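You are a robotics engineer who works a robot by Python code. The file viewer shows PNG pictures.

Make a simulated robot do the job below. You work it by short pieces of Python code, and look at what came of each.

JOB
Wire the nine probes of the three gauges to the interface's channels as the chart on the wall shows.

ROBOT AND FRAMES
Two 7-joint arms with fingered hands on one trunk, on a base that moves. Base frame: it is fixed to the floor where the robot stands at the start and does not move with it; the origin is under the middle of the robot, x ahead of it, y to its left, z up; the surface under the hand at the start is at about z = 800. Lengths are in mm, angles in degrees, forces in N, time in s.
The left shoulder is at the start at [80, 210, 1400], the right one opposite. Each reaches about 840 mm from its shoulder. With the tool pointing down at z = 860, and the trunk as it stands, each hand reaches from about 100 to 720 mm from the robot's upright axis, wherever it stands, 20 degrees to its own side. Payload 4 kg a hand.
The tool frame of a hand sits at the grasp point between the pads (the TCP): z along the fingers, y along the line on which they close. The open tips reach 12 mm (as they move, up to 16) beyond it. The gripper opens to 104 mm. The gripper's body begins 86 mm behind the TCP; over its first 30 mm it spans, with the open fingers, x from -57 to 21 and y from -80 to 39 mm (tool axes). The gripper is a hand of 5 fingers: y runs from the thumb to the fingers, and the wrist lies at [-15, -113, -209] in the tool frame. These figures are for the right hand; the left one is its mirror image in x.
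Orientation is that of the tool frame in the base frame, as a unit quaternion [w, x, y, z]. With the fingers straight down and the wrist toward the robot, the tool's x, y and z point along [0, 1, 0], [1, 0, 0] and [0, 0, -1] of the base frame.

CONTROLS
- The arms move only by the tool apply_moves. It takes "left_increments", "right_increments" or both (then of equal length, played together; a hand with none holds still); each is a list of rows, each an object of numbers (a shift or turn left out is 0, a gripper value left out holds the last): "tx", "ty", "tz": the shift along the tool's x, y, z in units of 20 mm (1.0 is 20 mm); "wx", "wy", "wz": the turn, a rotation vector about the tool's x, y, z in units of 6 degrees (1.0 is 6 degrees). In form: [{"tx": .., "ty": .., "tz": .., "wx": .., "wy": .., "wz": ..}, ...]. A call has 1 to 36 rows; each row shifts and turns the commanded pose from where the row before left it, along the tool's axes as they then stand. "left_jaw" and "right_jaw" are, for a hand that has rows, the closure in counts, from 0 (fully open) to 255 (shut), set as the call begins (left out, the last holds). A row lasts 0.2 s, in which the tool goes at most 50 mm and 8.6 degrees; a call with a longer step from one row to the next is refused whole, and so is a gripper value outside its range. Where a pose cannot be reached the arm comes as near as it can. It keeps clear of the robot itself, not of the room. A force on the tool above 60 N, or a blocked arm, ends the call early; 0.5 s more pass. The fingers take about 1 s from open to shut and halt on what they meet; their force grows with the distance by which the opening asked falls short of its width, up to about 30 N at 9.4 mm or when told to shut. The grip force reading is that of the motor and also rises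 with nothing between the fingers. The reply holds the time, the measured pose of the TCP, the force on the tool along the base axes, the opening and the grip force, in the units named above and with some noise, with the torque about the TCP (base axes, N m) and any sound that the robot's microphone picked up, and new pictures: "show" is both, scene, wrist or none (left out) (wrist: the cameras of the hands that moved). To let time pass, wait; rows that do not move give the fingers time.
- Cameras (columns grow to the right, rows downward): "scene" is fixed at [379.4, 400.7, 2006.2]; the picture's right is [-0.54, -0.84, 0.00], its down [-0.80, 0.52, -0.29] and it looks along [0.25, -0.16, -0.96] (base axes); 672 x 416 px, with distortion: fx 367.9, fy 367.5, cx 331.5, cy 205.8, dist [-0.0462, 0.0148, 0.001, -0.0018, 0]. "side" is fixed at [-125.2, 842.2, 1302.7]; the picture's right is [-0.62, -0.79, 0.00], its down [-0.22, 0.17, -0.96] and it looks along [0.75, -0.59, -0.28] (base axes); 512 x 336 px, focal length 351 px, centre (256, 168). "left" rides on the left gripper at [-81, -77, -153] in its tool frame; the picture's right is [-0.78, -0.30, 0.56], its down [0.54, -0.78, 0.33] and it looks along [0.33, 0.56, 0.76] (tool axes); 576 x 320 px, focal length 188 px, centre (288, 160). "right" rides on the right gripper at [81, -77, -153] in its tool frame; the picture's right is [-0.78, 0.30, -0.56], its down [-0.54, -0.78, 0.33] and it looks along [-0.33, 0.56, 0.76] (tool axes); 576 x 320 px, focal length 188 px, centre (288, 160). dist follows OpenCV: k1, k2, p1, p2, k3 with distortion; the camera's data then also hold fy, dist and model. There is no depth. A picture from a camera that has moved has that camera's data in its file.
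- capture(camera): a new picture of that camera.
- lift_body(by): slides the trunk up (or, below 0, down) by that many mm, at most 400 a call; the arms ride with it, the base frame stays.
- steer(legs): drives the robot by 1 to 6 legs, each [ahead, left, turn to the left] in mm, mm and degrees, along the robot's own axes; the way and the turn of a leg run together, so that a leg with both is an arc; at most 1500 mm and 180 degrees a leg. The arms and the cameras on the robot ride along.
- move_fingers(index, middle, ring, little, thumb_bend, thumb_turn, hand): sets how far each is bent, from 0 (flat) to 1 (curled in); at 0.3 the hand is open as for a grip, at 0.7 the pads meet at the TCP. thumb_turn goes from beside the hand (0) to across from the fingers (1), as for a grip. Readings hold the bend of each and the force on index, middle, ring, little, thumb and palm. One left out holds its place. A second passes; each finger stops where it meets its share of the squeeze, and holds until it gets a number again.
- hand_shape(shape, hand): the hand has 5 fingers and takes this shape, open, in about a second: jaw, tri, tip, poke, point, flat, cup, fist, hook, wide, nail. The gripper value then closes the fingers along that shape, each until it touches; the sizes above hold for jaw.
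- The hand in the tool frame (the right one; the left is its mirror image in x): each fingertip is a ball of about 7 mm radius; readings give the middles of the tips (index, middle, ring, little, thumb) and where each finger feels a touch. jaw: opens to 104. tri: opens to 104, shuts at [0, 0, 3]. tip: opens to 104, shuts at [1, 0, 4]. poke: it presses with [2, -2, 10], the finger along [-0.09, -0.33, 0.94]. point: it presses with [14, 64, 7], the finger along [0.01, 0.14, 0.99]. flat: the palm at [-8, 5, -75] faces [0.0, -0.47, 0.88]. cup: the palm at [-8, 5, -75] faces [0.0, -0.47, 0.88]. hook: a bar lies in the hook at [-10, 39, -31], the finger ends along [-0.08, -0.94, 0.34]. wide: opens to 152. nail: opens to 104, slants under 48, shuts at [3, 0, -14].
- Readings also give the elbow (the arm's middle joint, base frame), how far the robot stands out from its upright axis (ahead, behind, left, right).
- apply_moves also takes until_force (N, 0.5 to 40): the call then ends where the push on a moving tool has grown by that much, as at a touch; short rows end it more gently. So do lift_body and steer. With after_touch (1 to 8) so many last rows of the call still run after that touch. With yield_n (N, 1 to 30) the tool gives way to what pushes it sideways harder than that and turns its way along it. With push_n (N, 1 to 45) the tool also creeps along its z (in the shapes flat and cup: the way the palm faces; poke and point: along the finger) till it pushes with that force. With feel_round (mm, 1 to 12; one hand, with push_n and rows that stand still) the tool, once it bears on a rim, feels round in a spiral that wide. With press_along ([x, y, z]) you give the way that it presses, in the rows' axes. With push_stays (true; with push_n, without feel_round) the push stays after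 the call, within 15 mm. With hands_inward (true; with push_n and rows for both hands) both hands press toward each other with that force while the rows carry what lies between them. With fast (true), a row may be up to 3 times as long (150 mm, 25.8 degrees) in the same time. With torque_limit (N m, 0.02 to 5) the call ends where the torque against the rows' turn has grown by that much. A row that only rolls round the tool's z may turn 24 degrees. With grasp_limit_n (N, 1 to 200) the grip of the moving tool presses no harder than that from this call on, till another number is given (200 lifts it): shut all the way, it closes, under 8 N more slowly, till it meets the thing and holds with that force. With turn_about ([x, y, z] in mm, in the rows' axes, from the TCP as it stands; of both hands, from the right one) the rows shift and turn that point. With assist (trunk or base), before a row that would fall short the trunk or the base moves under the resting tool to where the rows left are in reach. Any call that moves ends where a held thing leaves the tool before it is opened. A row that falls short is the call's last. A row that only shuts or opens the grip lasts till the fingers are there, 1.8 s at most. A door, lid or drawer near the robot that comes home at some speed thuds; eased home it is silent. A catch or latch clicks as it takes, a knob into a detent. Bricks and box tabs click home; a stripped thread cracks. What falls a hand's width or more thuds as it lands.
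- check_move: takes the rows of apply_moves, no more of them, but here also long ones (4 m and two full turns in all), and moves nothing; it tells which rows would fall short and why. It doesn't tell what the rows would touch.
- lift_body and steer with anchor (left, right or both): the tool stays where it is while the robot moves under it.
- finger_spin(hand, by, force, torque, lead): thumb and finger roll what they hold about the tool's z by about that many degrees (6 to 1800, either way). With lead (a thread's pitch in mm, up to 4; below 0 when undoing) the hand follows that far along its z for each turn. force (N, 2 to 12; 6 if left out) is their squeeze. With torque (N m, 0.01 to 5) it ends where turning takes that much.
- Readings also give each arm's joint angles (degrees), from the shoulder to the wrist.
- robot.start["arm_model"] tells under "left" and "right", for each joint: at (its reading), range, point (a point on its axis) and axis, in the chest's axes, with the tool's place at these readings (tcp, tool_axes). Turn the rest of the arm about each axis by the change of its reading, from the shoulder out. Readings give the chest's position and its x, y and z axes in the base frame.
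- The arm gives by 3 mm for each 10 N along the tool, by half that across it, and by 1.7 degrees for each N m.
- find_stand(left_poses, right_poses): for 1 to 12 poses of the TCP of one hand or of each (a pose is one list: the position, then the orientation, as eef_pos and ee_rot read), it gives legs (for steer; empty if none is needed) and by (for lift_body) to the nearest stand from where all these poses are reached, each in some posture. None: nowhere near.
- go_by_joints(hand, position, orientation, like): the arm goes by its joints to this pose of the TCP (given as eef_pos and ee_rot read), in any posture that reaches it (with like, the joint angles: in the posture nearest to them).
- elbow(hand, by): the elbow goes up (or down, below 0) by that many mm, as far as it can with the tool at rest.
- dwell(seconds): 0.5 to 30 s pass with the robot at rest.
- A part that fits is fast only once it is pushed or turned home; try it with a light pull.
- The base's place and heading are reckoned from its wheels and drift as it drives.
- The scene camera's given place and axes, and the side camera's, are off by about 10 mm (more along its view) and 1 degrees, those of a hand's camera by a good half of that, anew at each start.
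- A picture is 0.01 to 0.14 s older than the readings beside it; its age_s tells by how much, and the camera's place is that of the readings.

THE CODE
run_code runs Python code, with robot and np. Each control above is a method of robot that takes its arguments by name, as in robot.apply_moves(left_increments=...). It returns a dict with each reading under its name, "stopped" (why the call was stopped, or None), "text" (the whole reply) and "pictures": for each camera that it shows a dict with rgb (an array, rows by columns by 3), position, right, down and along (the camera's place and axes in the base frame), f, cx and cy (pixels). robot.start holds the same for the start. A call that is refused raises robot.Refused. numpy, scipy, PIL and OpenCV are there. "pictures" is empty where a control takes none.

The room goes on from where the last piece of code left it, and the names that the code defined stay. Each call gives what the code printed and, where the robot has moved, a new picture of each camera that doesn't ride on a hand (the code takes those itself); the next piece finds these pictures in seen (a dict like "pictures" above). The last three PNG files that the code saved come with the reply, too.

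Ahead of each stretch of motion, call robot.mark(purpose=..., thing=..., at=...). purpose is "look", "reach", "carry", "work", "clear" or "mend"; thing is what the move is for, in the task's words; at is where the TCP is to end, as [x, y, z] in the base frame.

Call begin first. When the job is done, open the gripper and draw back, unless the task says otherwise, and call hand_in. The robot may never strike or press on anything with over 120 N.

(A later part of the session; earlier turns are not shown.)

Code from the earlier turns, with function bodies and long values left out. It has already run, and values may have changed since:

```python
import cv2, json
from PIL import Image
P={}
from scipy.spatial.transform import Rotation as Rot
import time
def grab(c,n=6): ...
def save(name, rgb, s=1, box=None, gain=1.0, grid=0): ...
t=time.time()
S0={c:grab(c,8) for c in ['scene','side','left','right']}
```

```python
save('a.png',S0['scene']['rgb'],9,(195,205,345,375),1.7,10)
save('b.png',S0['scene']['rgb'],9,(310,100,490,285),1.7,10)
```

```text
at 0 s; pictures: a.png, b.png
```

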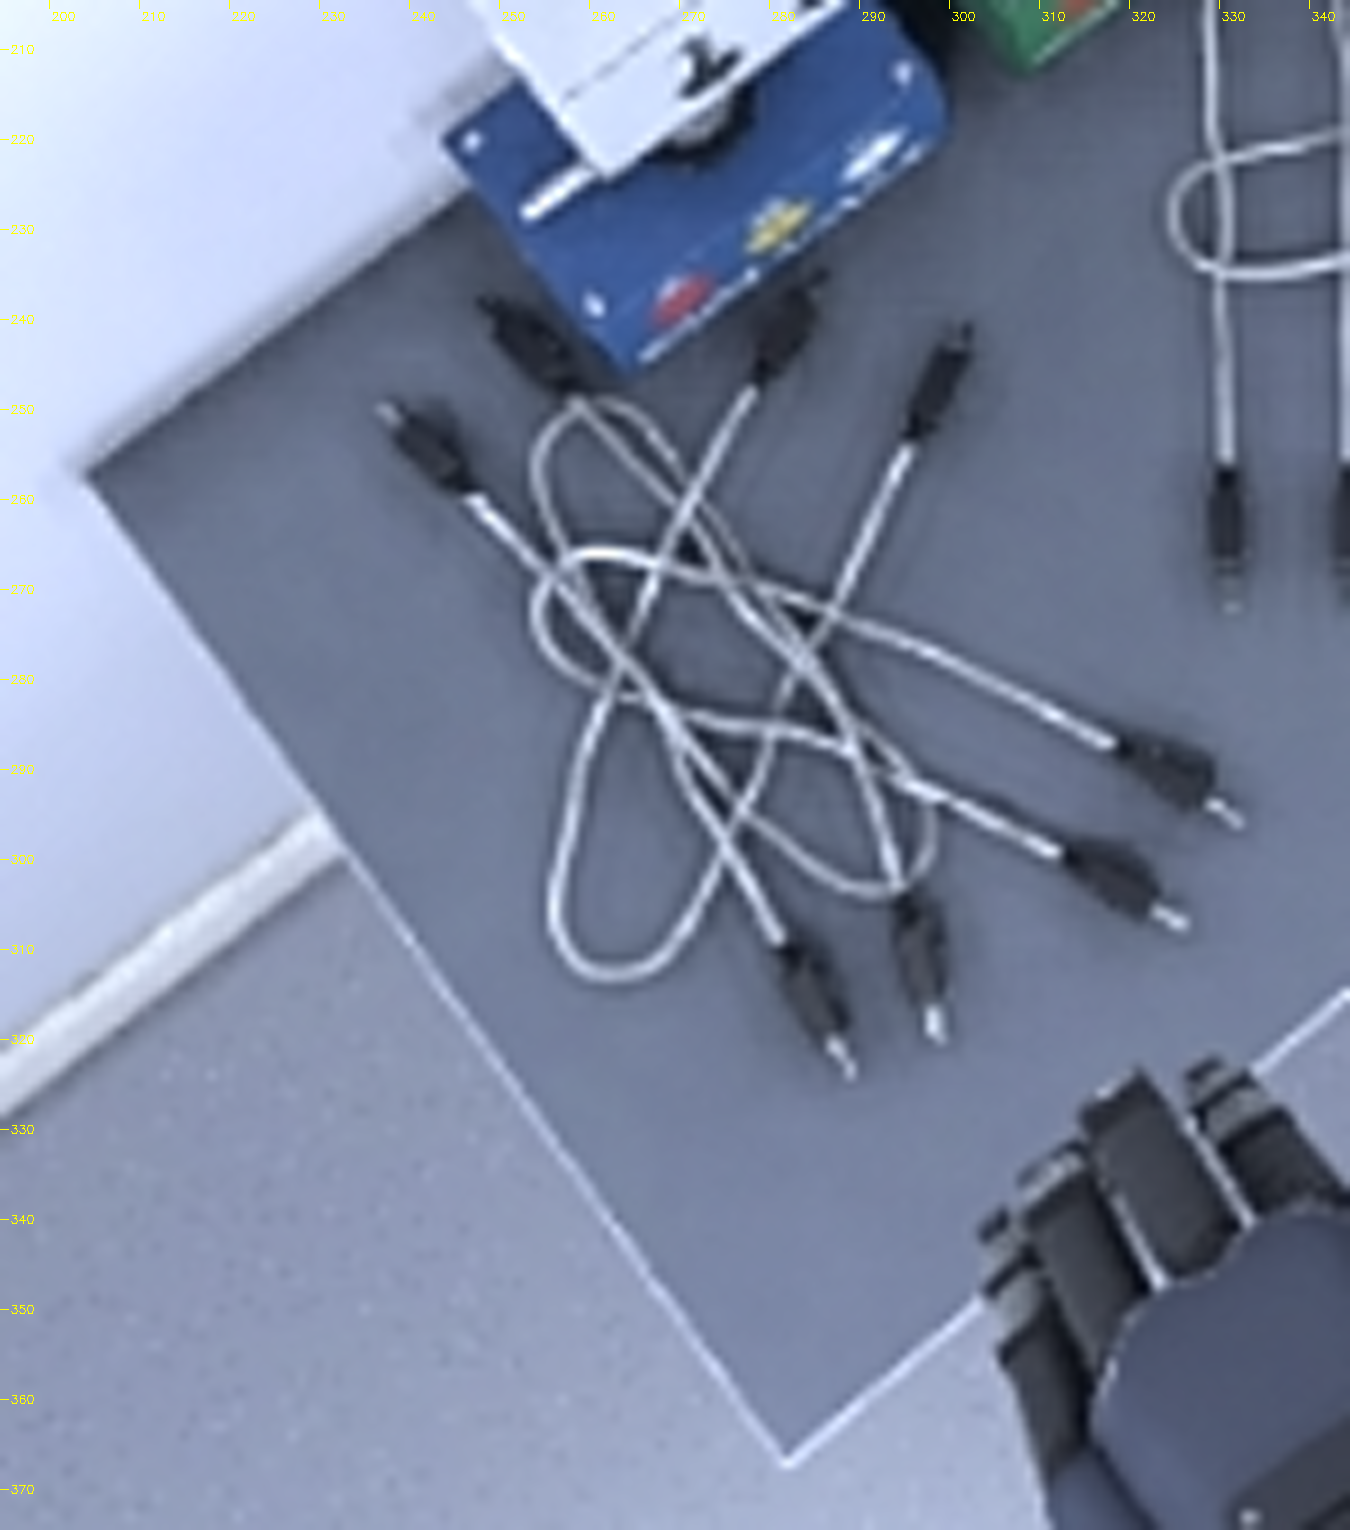

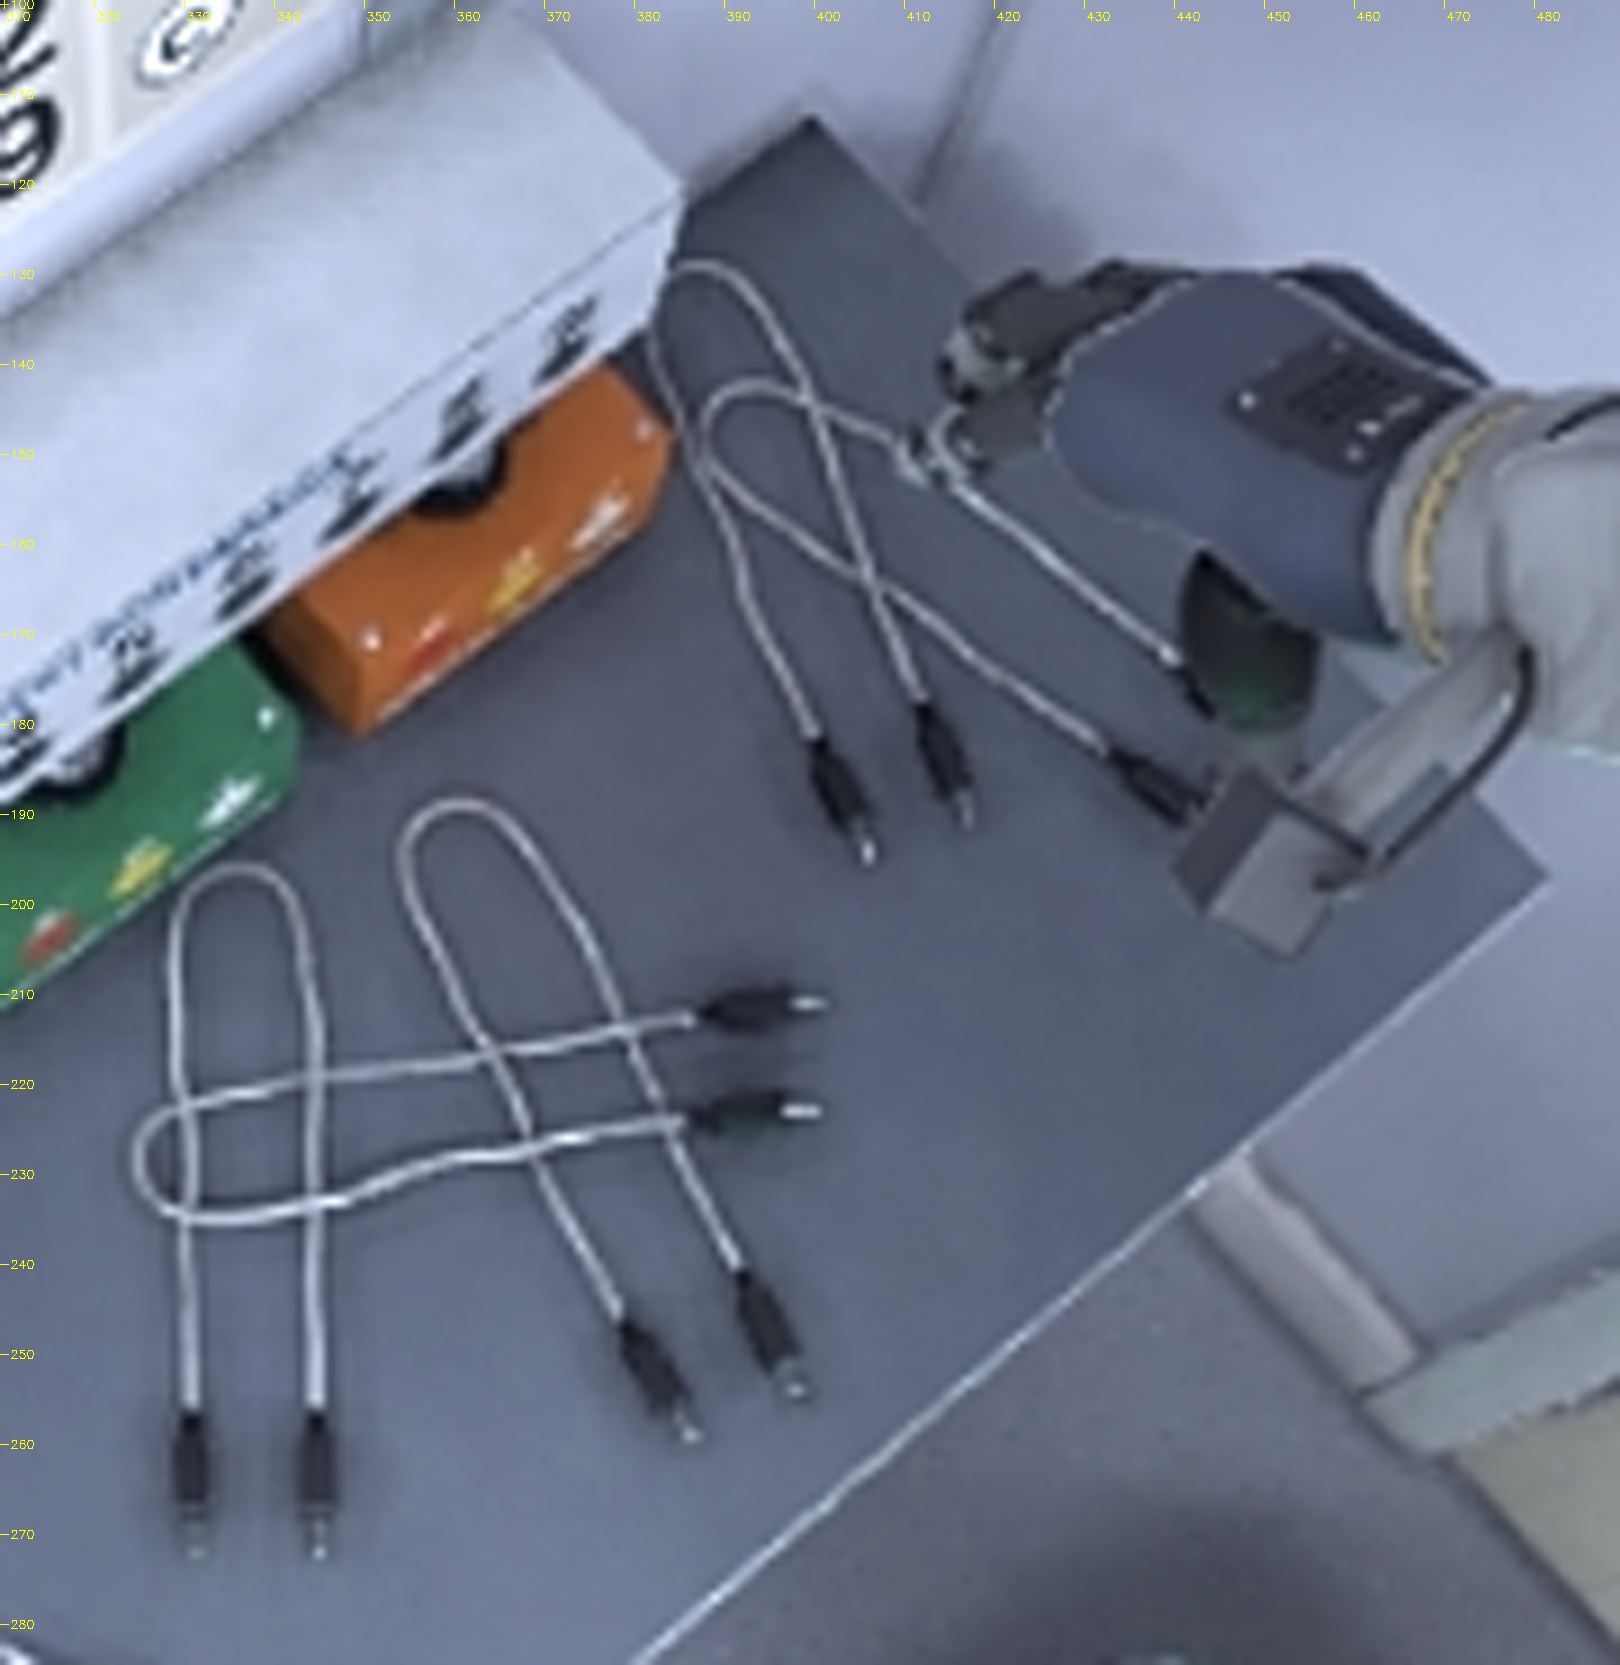

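```python
from scipy.optimize import least_squares
np.set_printoptions(precision=1,suppress=True,linewidth=160)
def camR(p): 
    M=np.array([p['right'],p['down'],p['along']]).T
    U,_,Vt=np.linalg.svd(M); return U@Vt
def proj_raw(p,X,C,R):
    X=np.atleast_2d(X); q=(X-C)@R
    x=q[:,0]/q[:,2]; y=q[:,1]/q[:,2]
    if 'dist' in p:
        k1,k2,p1,p2,k3=p['dist']; r2=x*x+y*y; f=1+k1*r2+k2*r2*r2+k3*r2**3
        x,y=x*f+2*p1*x*y+p2*(r2+2*x*x), y*f+p1*(r2+2*y*y)+2*p2*x*y
    return np.stack([p['f']*x+p['cx'],p.get('fy',p['f'])*y+p['cy']],1)
CAL={c:np.zeros(6) for c in ['scene','side','left','right']}
def campose(p,cal=None):
    d=CAL[p['name']] if cal is None else cal
    R=camR(p); return p['position']+R@d[:3], R@Rot.from_rotvec(np.radians(d[3:])).as_matrix()
def proj(p,X,cal=None):
    C,R=campose(p,cal); return proj_raw(p,X,C,R)
def ray(p,uv,cal=None):
    C,R=campose(p,cal)
    x=(uv[0]-p['cx'])/p['f']; y=(uv[1]-p['cy'])/p.get('fy',p['f'])
    if 'dist' in p:
        K=np.eye(3); x,y=cv2.undistortPoints(np.array([[[x,y]]],float),K,p['dist'])[0,0]
    d=R@np.array([x,y,1.]); return C,d/np.linalg.norm(d)
def onz(p,uv,z):
    C,d=ray(p,uv); return C+d*(z-C[2])/d[2]
def tri(obs):
    A=np.zeros((3,3));b=np.zeros(3)
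    for p,uv in obs:
        C,d=ray(p,uv); M=np.eye(3)-np.outer(d,d); A+=M;b+=M@C
    return np.linalg.solve(A,b)
OBS=[]  # (pic, name, uv, sigma)
def add(p,x0,y0,s,d,sig=0.4):
    for k,v in d.items(): OBS.append((p,k,np.array([x0+v[0]/s,y0+v[1]/s]),sig))
add(S0['side'],100,110,5,dict(I1=(511,302),I2=(574,287),I3=(633,272),I4=(689,258),I5=(742,245),I6=(793,233),I7=(841,221),I8=(886,210),I9=(930,199),BA=(459,633),BB=(520,609),BC=(577,588),DA=(696,541),DB=(745,522),DC=(791,505),WA=(887,465),WB=(927,451),WC=(964,437)),0.25)
add(S0['left'],260,0,5,dict(I1=(211,441),I2=(269,388),I3=(329,332),I4=(392,273),I5=(458,212),I6=(527,148),I7=(599,82),BA=(285,636),BB=(329,599),BC=(374,562),DA=(483,469),DB=(534,428),DC=(587,385),WA=(713,277),WB=(772,230),WC=(833,179)),0.25)
add(S0['right'],0,0,5,dict(I1=(599,280),I2=(723,350),I3=(838,416),I4=(944,477),I5=(1040,534),I6=(1129,585),I7=(1212,633),I8=(1288,677),I9=(1360,718),BA=(543,490),BB=(636,537),BC=(720,578),DA=(897,665),DB=(968,700),DC=(1035,733),WA=(1177,802),WB=(1232,829),WC=(1286,855)),0.25)
add(S0['scene'],195,205,9,dict(BA=(682,301),BB=(779,229),BC=(873,158),TBL=(86,474),TFL=(787,1466)),0.4)
add(S0['scene'],310,100,9,dict(DA=(50,941),DB=(141,872),DC=(229,803),WA=(432,652),WB=(516,588),WC=(600,525),TBR=(813,117),TFR=(1550,878)),0.4)
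add(S0['side'],100,110,5,dict(TBL=(38,770),TFR=(1517,543),TBR=(1035,395)),0.6)
add(S0['left'],260,0,5,dict(TFL=(303,1184)),0.6)
add(S0['right'],0,0,5,dict(TBL=(227,192),TBR=(1499,878),TFR=(1380,1447)),0.6)
# plug tips (t) and cable exits (e)
add(S0['scene'],195,205,9,dict(L1at=(378,405),L1bt=(480,298),L2at=(825,270),L2bt=(968,325),L3at=(1243,826),L3bt=(1188,925),L4at=(853,1078),L4bt=(938,1042),
  L1ae=(470,495),L1be=(576,397),L2ae=(755,386),L2be=(911,443),L3ae=(1117,745),L3be=(1062,853),L4ae=(783,944),L4be=(899,892)),0.6)
add(S0['scene'],310,100,9,dict(M1at=(196,1557),M1bt=(320,1557),M2at=(694,1440),M2bt=(799,1394),M3at=(826,1003),M3bt=(822,1111),R1at=(870,862),R1bt=(968,825),
  M1ae=(191,1410),M1be=(316,1409),M2ae=(622,1318),M2be=(740,1270),M3ae=(697,1018),M3be=(688,1120),R1ae=(815,738),R1be=(922,703),R2ae=(1108,755),R2be=(1177,664)),0.6)
add(S0['left'],260,0,5,dict(L3at=(559,879),L3bt=(526,933),L4at=(344,995),L4bt=(388,985),M1at=(557,769),M1bt=(636,765),M2at=(911,690),M2bt=(1007,655),M3at=(1024,416),M3bt=(1018,482),R1at=(1065,324),R1bt=(1162,281),R2at=(1441,218),R2bt=(1511,148),
  L3ae=(493,840),L3be=(459,895),L4ae=(317,926),L4be=(375,912),M1ae=(562,697),M1be=(638,691),M2ae=(855,622),M2be=(950,584),M3ae=(912,443),M3be=(910,499),R1ae=(1012,264),R1be=(1109,220),R2ae=(1308,200),R2be=(1381,122),L2be=(393,699),L2ae=(326,679),L1ae=(207,735)),0.6)
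add(S0['right'],0,0,5,dict(L3at=(241,1003),L3bt=(86,1009),M1at=(469,918),M1bt=(508,998),M2at=(739,1199),M2bt=(814,1247),M3at=(1098,1106),M3bt=(1028,1137),R1at=(1190,1085),R1bt=(1239,1127),R2at=(1303,1254),L1at=(386,356),
  L3ae=(284,886),L3be=(131,885),M1ae=(602,872),M1be=(643,950),M2ae=(820,1104),M2be=(894,1156),M3ae=(1052,1042),M3be=(981,1070),R1ae=(1241,1021),R1be=(1283,1066),R2ae=(1316,1176),L1ae=(318,413),L2ae=(513,568),L2be=(514,675)),0.6)
add(S0['side'],100,110,5,dict(L3at=(840,848),L3bt=(809,896),L4at=(564,985),L4bt=(631,963),M1at=(816,769),M1bt=(898,766),M2at=(1123,714),M2bt=(1186,699),
  L3ae=(747,822),L3be=(712,868),L4ae=(508,911),L4be=(601,886),M1ae=(803,716),M1be=(884,714),M2ae=(1061,677),M2be=(1127,660),L1ae=(305,746),L1be=(381,717),L2ae=(498,702),L2be=(598,722),M3ae=(1070,589),M3be=(1080,616)),0.7)
def BA(OBS,extra=None,cams=('scene','side','left','right')):
    names=sorted({o[1] for o in OBS}); names=[n for n in names if sum(o[1]==n for o in OBS)>=2]
    X0=np.array([tri([(o[0],o[2]) for o in OBS if o[1]==n]) for n in names]); idx={n:i for i,n in enumerate(names)}
    groups={}
    for o in OBS:
        if o[1] in idx: groups.setdefault(id(o[0]),[]).append(o)
    G=[(g[0][0],np.array([idx[o[1]] for o in g]),np.array([o[2] for o in g]),np.array([o[3] for o in g])) for g in groups.values()]
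    sg={'scene':[8,8,12,.8,.8,.8],'side':[8,8,12,.8,.8,.8],'left':[4,4,6,.5,.5,.5],'right':[4,4,6,.5,.5,.5]}
    def f(v):
        cal={c:v[6*i:6*i+6] for i,c in enumerate(cams)}; X=v[6*len(cams):].reshape(-1,3); r=[]
        for p,ii,uv,s in G: r.append(((proj(p,X[ii],cal[p['name']])-uv)/s[:,None]).ravel())
        for c in cams: r.append(cal[c]/sg[c])
        if extra: r.append(np.array(extra({n:X[i] for n,i in idx.items()})))
        return np.concatenate(r)
    s=least_squares(f,np.concatenate([CAL[c] for c in cams]+[X0.ravel()]),loss='soft_l1',f_scale=2,x_scale='jac')
    for i,c in enumerate(cams): CAL[c]=s.x[6*i:6*i+6].copy()
    print('rms',np.sqrt(np.mean(s.fun**2)))
    return {n:s.x[6*len(cams):].reshape(-1,3)[i] for n,i in idx.items()}
def ex(X):
    r=[]
    zt=np.mean([X[k][2] for k in ['TBL','TBR','TFL','TFR']])
    r+= [(X[k][2]-zt)/0.7 for k in ['TBL','TBR','TFL','TFR']]
    for grp in [['I%d'%i for i in range(1,10)],[a+b for a in 'BDW' for b in 'ABC']]:
        z=np.mean([X[k][2] for k in grp]); r+=[(X[k][2]-z)/0.2 for k in grp]
    return r
X=BA(OBS,ex)
for c in CAL: print(c,np.round(CAL[c],2))
for k in X: print(k,X[k])
```

```text
rms 0.36060328621541393
scene [-4.9 -1.1 14.9  0.5 -0.1 -0.1]
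side [-1.1 -3.9 -4.8  0.1 -0.3  0.2]
left [-2.1  1.4  3.9 -0.3  0.4 -0.1]
right [ 3.1  3.3 -0.6  0.1 -0.1  0. ]
BA [706.9 428.6 839.1]
BB [711.2 385.9 839.1]
BC [715.2 344.5 839.1]
DA [725.7 248.3 839.2]
DB [729.8 206.  839.2]
DC [734.1 163.8 839.1]
I1 [ 711.3  381.7 1027.6]
I2 [ 716.   338.  1027.6]
I3 [ 720.9  293.8 1027.6]
I4 [ 725.8  249.3 1027.6]
I5 [ 729.9  205.1 1027.6]
I6 [ 734.4  161.  1027.6]
I7 [ 738.8  117.  1027.6]
I8 [ 743.6   73.  1027.6]
I9 [ 748.3   28.6 1027.6]
L1ae [695.2 529.1 807.9]
L1at [745.9 542.5 797.9]
L1be [707.1 479.8 803.1]
L2ae [674.  423.1 807.6]
L2be [626.1 386.9 803.6]
L3ae [495.7 380.9 802.7]
L3at [449.6 358.6 802.7]
L3be [474.4 417.5 802.9]
L3bt [429.6 393.6 802.1]
L4ae [501.1 514.1 807.2]
L4at [449.6 517.4 800.4]
L4be [491.7 471.  806.7]
L4bt [442.8 486.6 801. ]
M1ae [557.7 294.4 803.8]
M1at [514.  321.8 802.2]
M1be [533.  256.4 803. ]
M1bt [489.3 285.1 802.8]
M2ae [500.8 144.2 801.7]
M2at [448.9 149.8 803.1]
M2be [492.   97.9 801.2]
M2bt [441.1 106.7 801.3]
M3ae [579.9  55.  801.8]
M3at [558.6   9.9 798.2]
M3be [548.1  80.7 803.9]
M3bt [526.3  37.1 797.1]
R1ae [646.3 -48.7 802.9]
R1at [593.6 -36.9 801.3]
R1be [633.8 -90.5 804.1]
R1bt [584.9 -79.5 799. ]
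R2ae [ 578.7 -142.5  800.1]
R2at [ 529.4 -154.7  804.3]
R2be [ 594.2 -186.2  802. ]
TBL [782.  645.  794.9]
TBR [ 870.6 -214.5  794.8]
TFL [354.4 600.9 794.8]
TFR [ 446.6 -256.9  794.7]
WA [745.4  66.6 839.2]
WB [749.1  25.2 839.1]
WC [753.6 -16.9 839.1]
at 0 s; pictures: none, as the robot has not moved
```

```python
SK=['I%d'%i for i in range(1,10)]+[a+b for a in 'BDW' for b in 'ABC']
Q=np.array([X[k][:2] for k in SK]); 
pf=np.polyfit(Q[:,1],Q[:,0],1); YAW=np.arctan(-pf[0]); print(np.degrees(YAW))
U=np.array([np.cos(YAW),np.sin(YAW),0]); V=np.array([-np.sin(YAW),np.cos(YAW),0]); Z=np.array([0,0,1.])
RT=np.array([U,V,Z]).T
def toT(x): return np.asarray(x)@RT
def frT(x): return np.asarray(x)@RT.T
for k in SK+['TBL','TBR','TFL','TFR']: print(k,toT(X[k]))
ZT=794.8
def ortho(p,z,ur=(400,860),vr=(-320,580),s=1.7,gain=1.6,grid=50):
    us=np.arange(ur[1],ur[0],-1/s); vs=np.arange(vr[1],vr[0],-1/s)
    uu,vv=np.meshgrid(us,vs,indexing='ij')
    Pw=frT(np.stack([uu.ravel(),vv.ravel(),np.full(uu.size,z)],1))
    uv=(proj(p,Pw)-0.5).reshape(uu.shape+(2,)).astype(np.float32)
    a=cv2.remap(np.asarray(p['rgb'],np.float32),uv[...,0],uv[...,1],cv2.INTER_CUBIC)
    a=np.clip(a*gain,0,255).astype(np.uint8).copy()
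    if grid:
        for v in range(int(-(-vr[0]//grid)*grid),int(vr[1]),grid):
            x=int((vr[1]-v)*s); cv2.line(a,(x,0),(x,8),(255,255,0),1); cv2.putText(a,str(v),(x+2,20),0,.4,(255,255,0),1)
        for u in range(int(-(-ur[0]//grid)*grid),int(ur[1]),grid):
            y=int((ur[1]-u)*s); cv2.line(a,(0,y),(8,y),(255,255,0),1); cv2.putText(a,str(u),(10,y+4),0,.4,(255,255,0),1)
    return a
Image.fromarray(np.vstack([ortho(S0['scene'],802),ortho(S0['right'],802)])).save('a.png')
Image.fromarray(np.vstack([ortho(S0['left'],802),ortho(S0['side'],802)])).save('b.png')
save('c.png',S0['right']['rgb'],14,(0,165,75,210),2.2,10)
```

```text
5.9901096759725005
I1 [ 747.3  305.4 1027.6]
I2 [ 747.4  261.5 1027.6]
I3 [ 747.6  217.  1027.6]
I4 [ 747.8  172.2 1027.6]
I5 [ 747.3  127.8 1027.6]
I6 [ 747.2   83.5 1027.6]
I7 [ 747.    39.2 1027.6]
I8 [ 747.1   -5.  1027.6]
I9 [ 747.2  -49.6 1027.6]
BA [747.8 352.5 839.1]
BB [747.6 309.5 839.1]
BC [747.3 267.9 839.1]
DA [747.6 171.2 839.2]
DB [747.3 128.7 839.2]
DC [747.2  86.3 839.1]
WA [748.3 -11.5 839.2]
WB [747.6 -53.1 839.1]
WC [747.8 -95.5 839.1]
TBL [845.1 559.9 794.9]
TBR [ 843.4 -304.1  794.8]
TFL [415.2 560.6 794.8]
TFR [ 417.4 -302.1  794.7]
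at 0 s; pictures: a.png, b.png, c.png
```

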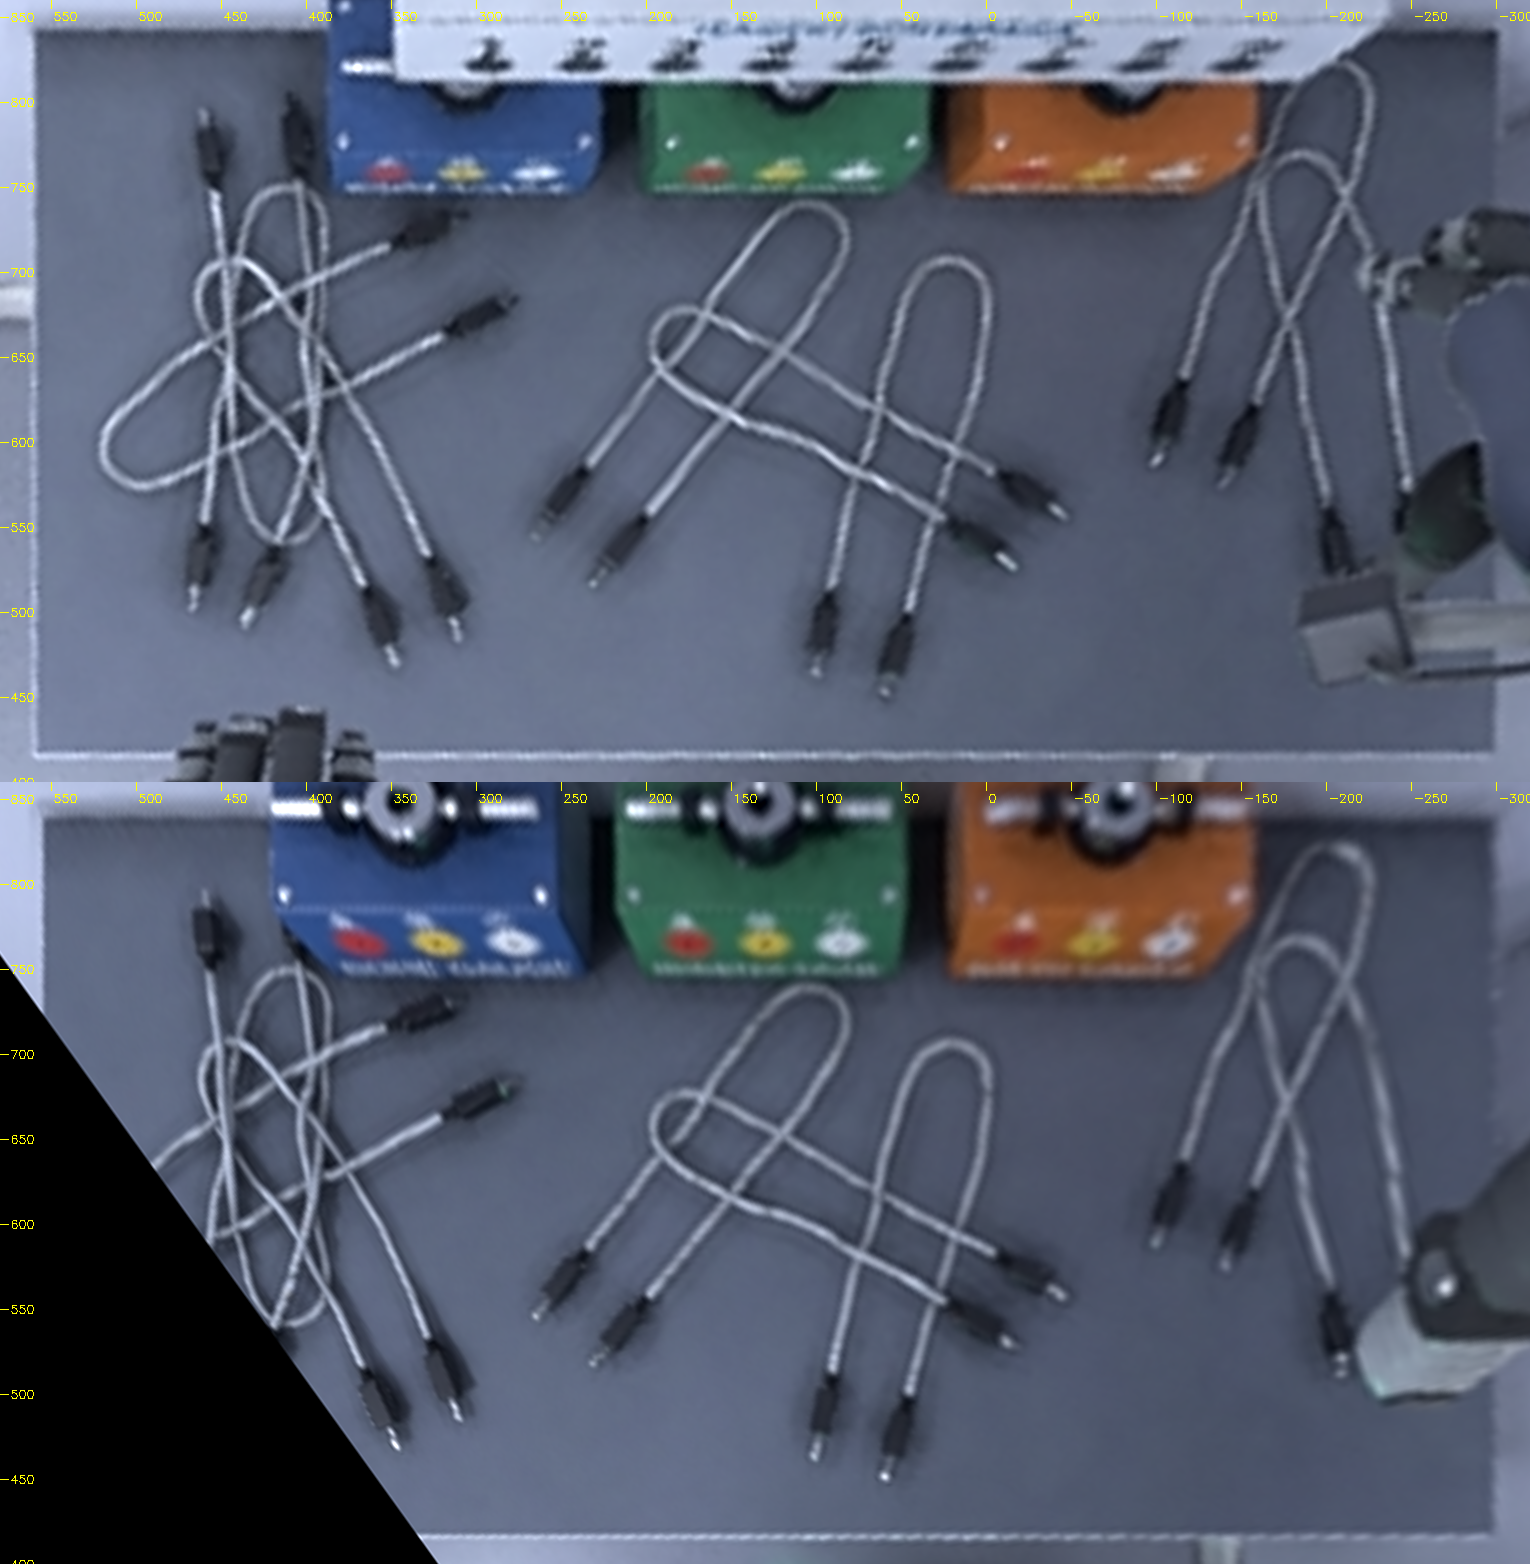

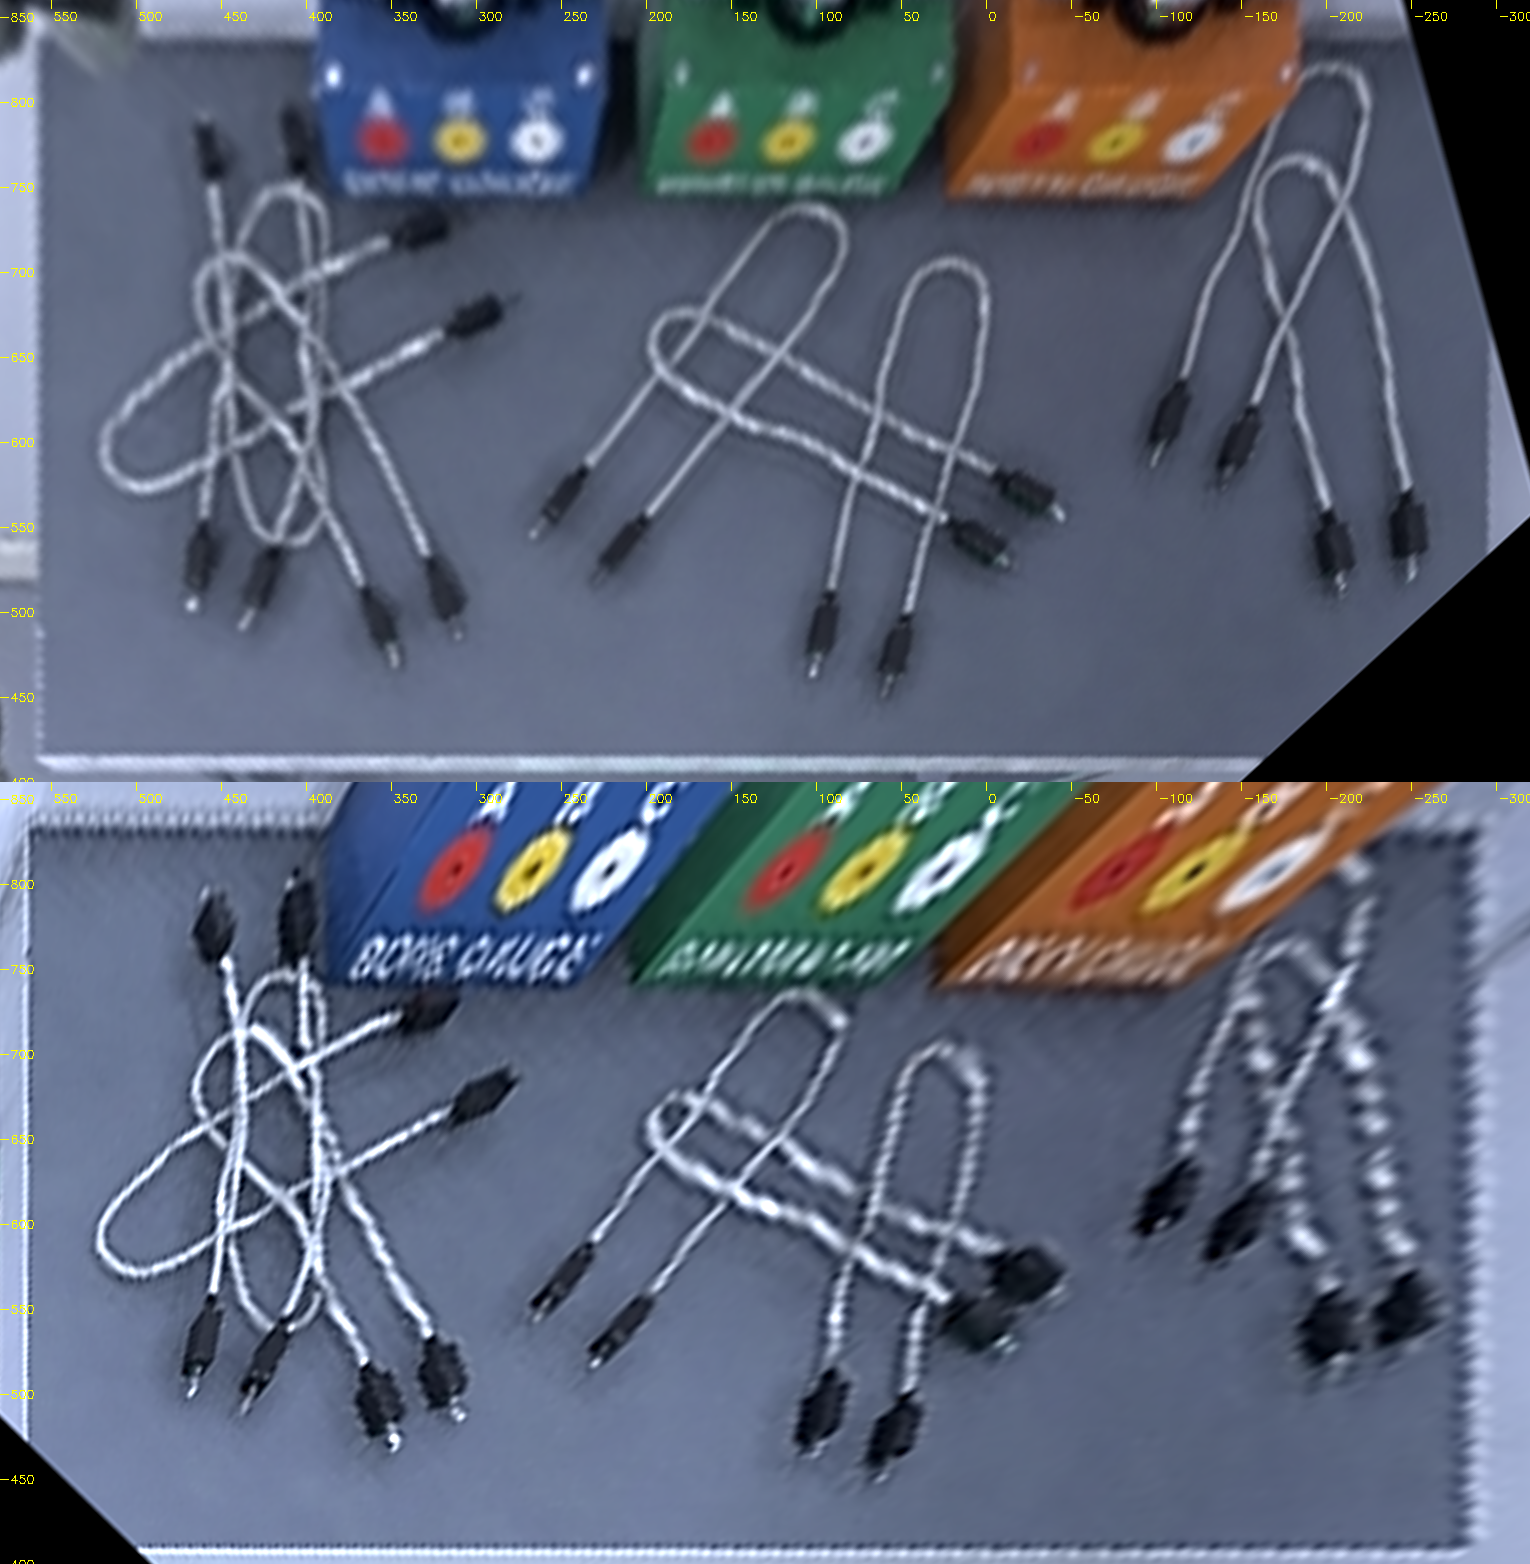

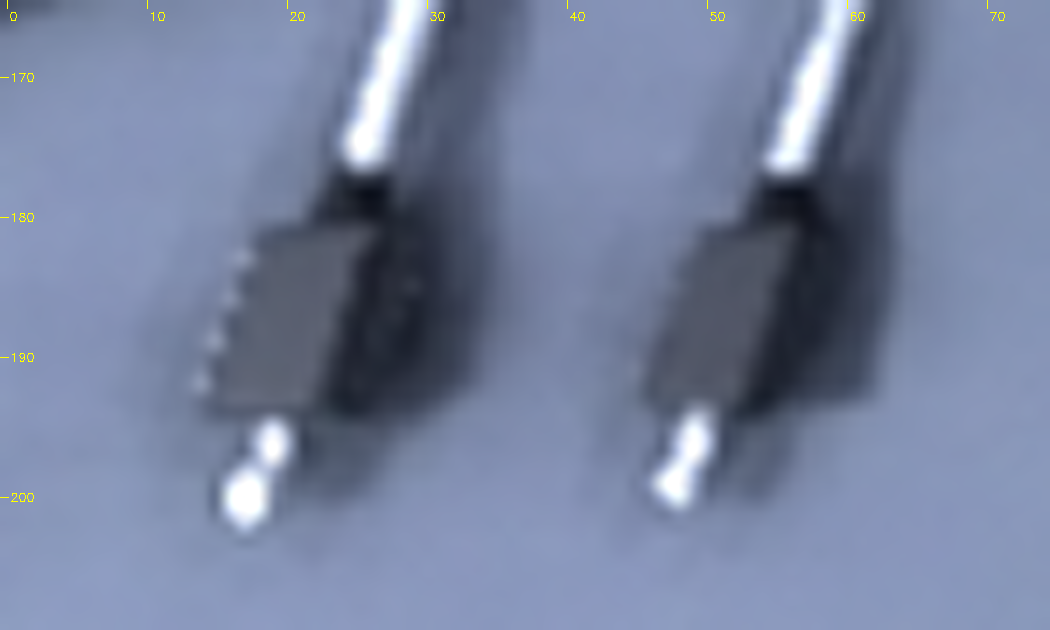

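```python
AM=robot.start['arm_model']
def rodr(a,t):
    K=np.array([[0,-a[2],a[1]],[a[2],0,-a[0]],[-a[1],a[0],0]]); return np.eye(3)+np.sin(t)*K+(1-np.cos(t))*K@K
ARM={}
for h in AM:
    m=AM[h]; Tq=np.array(m['tool_axes']).T; u_,_,vt=np.linalg.svd(Tq)
    ARM[h]=dict(q0=np.array(m['at']),rng=np.array(m['range']),pt=np.array(m['point']),ax=np.array([np.array(a)/np.linalg.norm(a) for a in m['axis']]),tcp=np.array(m['tcp']),R=u_@vt)
def fk(h,q,chest=np.array([3.7,1.6,1399.8]),Rc=np.eye(3)):
    m=ARM[h]; R=Rc.copy(); t=chest.copy(); pts=[];axs=[]
    for i in range(7):
        pts.append(R@m['pt'][i]+t); axs.append(R@m['ax'][i])
        Ri=rodr(m['ax'][i],np.radians(q[i]-m['q0'][i]))
        t=R@(m['pt'][i]-Ri@m['pt'][i])+t; R=R@Ri
    return R@m['tcp']+t,R@m['R'],np.array(pts),np.array(axs)
def ik(h,p,Rd,q,chest=np.array([3.7,1.6,1399.8]),Rc=np.eye(3),it=60,center=0.0):
    m=ARM[h]; q=np.array(q,float); lo,hi=m['rng'][:,0]+2,m['rng'][:,1]-2; mid=(lo+hi)/2; half=(hi-lo)/2
    for k in range(it):
        t,R,pts,axs=fk(h,q,chest,Rc)
        e=np.concatenate([p-t,200*Rot.from_matrix(Rd@R.T).as_rotvec()])
        if np.linalg.norm(e)<0.3 and (center==0 or k>8): break
        J=np.vstack([np.cross(axs,t-pts).T,200*axs.T])
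        free=np.ones(7,bool)
        for _ in range(3):
            Jf=J*free
            Ji=Jf.T@np.linalg.inv(Jf@Jf.T+100*np.eye(6))
            dq=np.degrees(Ji@e)
            if center and k<=8:
                g=-((q-mid)/half)**5*center*free; dq+=g-Ji@(Jf@g)
            b=((q+dq>hi)&(q>=hi-1e-6))|((q+dq<lo)&(q<=lo+1e-6))
            if not (b&free).any(): break
            free&=~b
        dq*=min(1,15/max(1e-9,np.abs(dq).max())); q=np.clip(q+dq,lo,hi)
    t,R,pts,axs=fk(h,q,chest,Rc)
    return q,np.linalg.norm(np.concatenate([p-t,200*Rot.from_matrix(Rd@R.T).as_rotvec()]))
def margin(h,q):
    r=ARM[h]['rng']; return np.minimum(q-r[:,0],r[:,1]-q)
def graspR(h,psi,th,roll=0,mirror=False):
    # psi: heading of pin in table frame (deg, 0 = toward wall, + = left); th: tilt of fingers toward the pin
    a=YAW+np.radians(psi); f=np.array([np.cos(a),np.sin(a),0]); t=np.radians(th)
    z=f*np.sin(t)-Z*np.cos(t); x=f*np.cos(t)+Z*np.sin(t)
    if (h=='left')!=mirror: x=-x
    R=np.array([x,np.cross(z,x),z]).T
    return rodr(f,np.radians(roll))@R
for h in ['left','right']:
    print(fk(h,ARM[h]['q0'])[:2])
rng=np.random.default_rng(0)
def bestik(h,p,R,chest,n=8):
    best=None
    for i in range(n):
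        q0=ARM[h]['q0'] if i==0 else rng.uniform(ARM[h]['rng'][:,0],ARM[h]['rng'][:,1])*0.7
        q,e=ik(h,p,R,q0,chest,center=20)
        if e<1:
            s=margin(h,q).min()
            if best is None or s>best[0]: best=(s,q)
    return best
for h in ['left','right']:
  for cz in [1400,1250]:
    ch=np.array([3.7,1.6,cz])
    for k in ['BA','DB','WC','I1','I9']:
        print(h,cz,k,bestik(h,X[k]-U*15,graspR(h,0,38),ch))
    for psi in [-180,-135,-90,90,135]:
        print(h,cz,psi,bestik(h,frT([520,150,803]),graspR(h,psi,38),ch))
```

```text
(array([ 317.5,  417.9, 1268.9]), array([[ 0.,  1.,  0.],
       [ 1., -0.,  0.],
       [ 0.,  0., -1.]]))
(array([ 525. ,   59.3, 1271. ]), array([[ 0.,  1.,  0.],
       [ 1., -0.,  0.],
       [ 0.,  0., -1.]]))
left 1400 BA None
left 1400 DB None
left 1400 WC None
left 1400 I1 (np.float64(44.421449198269), array([-18.3,  54.4,  66.5,  46.4, -88.4, -41.5, 105.8]))
left 1400 I9 None
left 1400 -180 None
left 1400 -135 None
left 1400 -90 (np.float64(40.74106865370575), array([ 57.3,  21.3, -65.7,  42.7,  95.5, -32.6, -44.6]))
left 1400 90 None
left 1400 135 None
left 1250 BA (np.float64(36.13891651809204), array([ -8.7,  52.1,  63.3,  38.1,  90.7,  35.9, -70.8]))
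left 1250 DB (np.float64(19.301829059056477), array([ -6.4,  56. , -44.9,  21.3, -16. , -70.3, 149.8]))
left 1250 WC None
left 1250 I1 (np.float64(58.01692432926415), array([-21.3,  63.9,  58.8,  61.8, -77.2, -57. ,  85.2]))
left 1250 I9 None
left 1250 -180 None
left 1250 -135 (np.float64(38.28587413283361), array([ 44.5,  42.9, -57.3,  44. ,  89.3, -76.7, -47.1]))
left 1250 -90 (np.float64(53.75142318929105), array([ 36.8,   7.2, -16.2,  80.7,  47.9, -61.2, -14.9]))
left 1250 90 None
left 1250 135 None
right 1400 BA None
right 1400 DB None
right 1400 WC None
right 1400 I1 None
right 1400 I9 None
right 1400 -180 None
right 1400 -135 None
right 1400 -90 None
right 1400 90 None
right 1400 135 None
right 1250 BA None
right 1250 DB None
right 1250 WC None
right 1250 I1 None
right 1250 I9 None
right 1250 -180 None
right 1250 -135 None
right 1250 -90 None
right 1250 90 (np.float64(55.20715562674388), array([ -3.5,  45.5, -83.4,  57.2,  13.1, -27.1,  97.1]))
right 1250 135 (np.float64(10.022586382420789), array([-23.7,  55.3, -32.1,  12. ,  87. , -51.9, -39.7]))
at 0 s; pictures: none, as the robot has not moved
```

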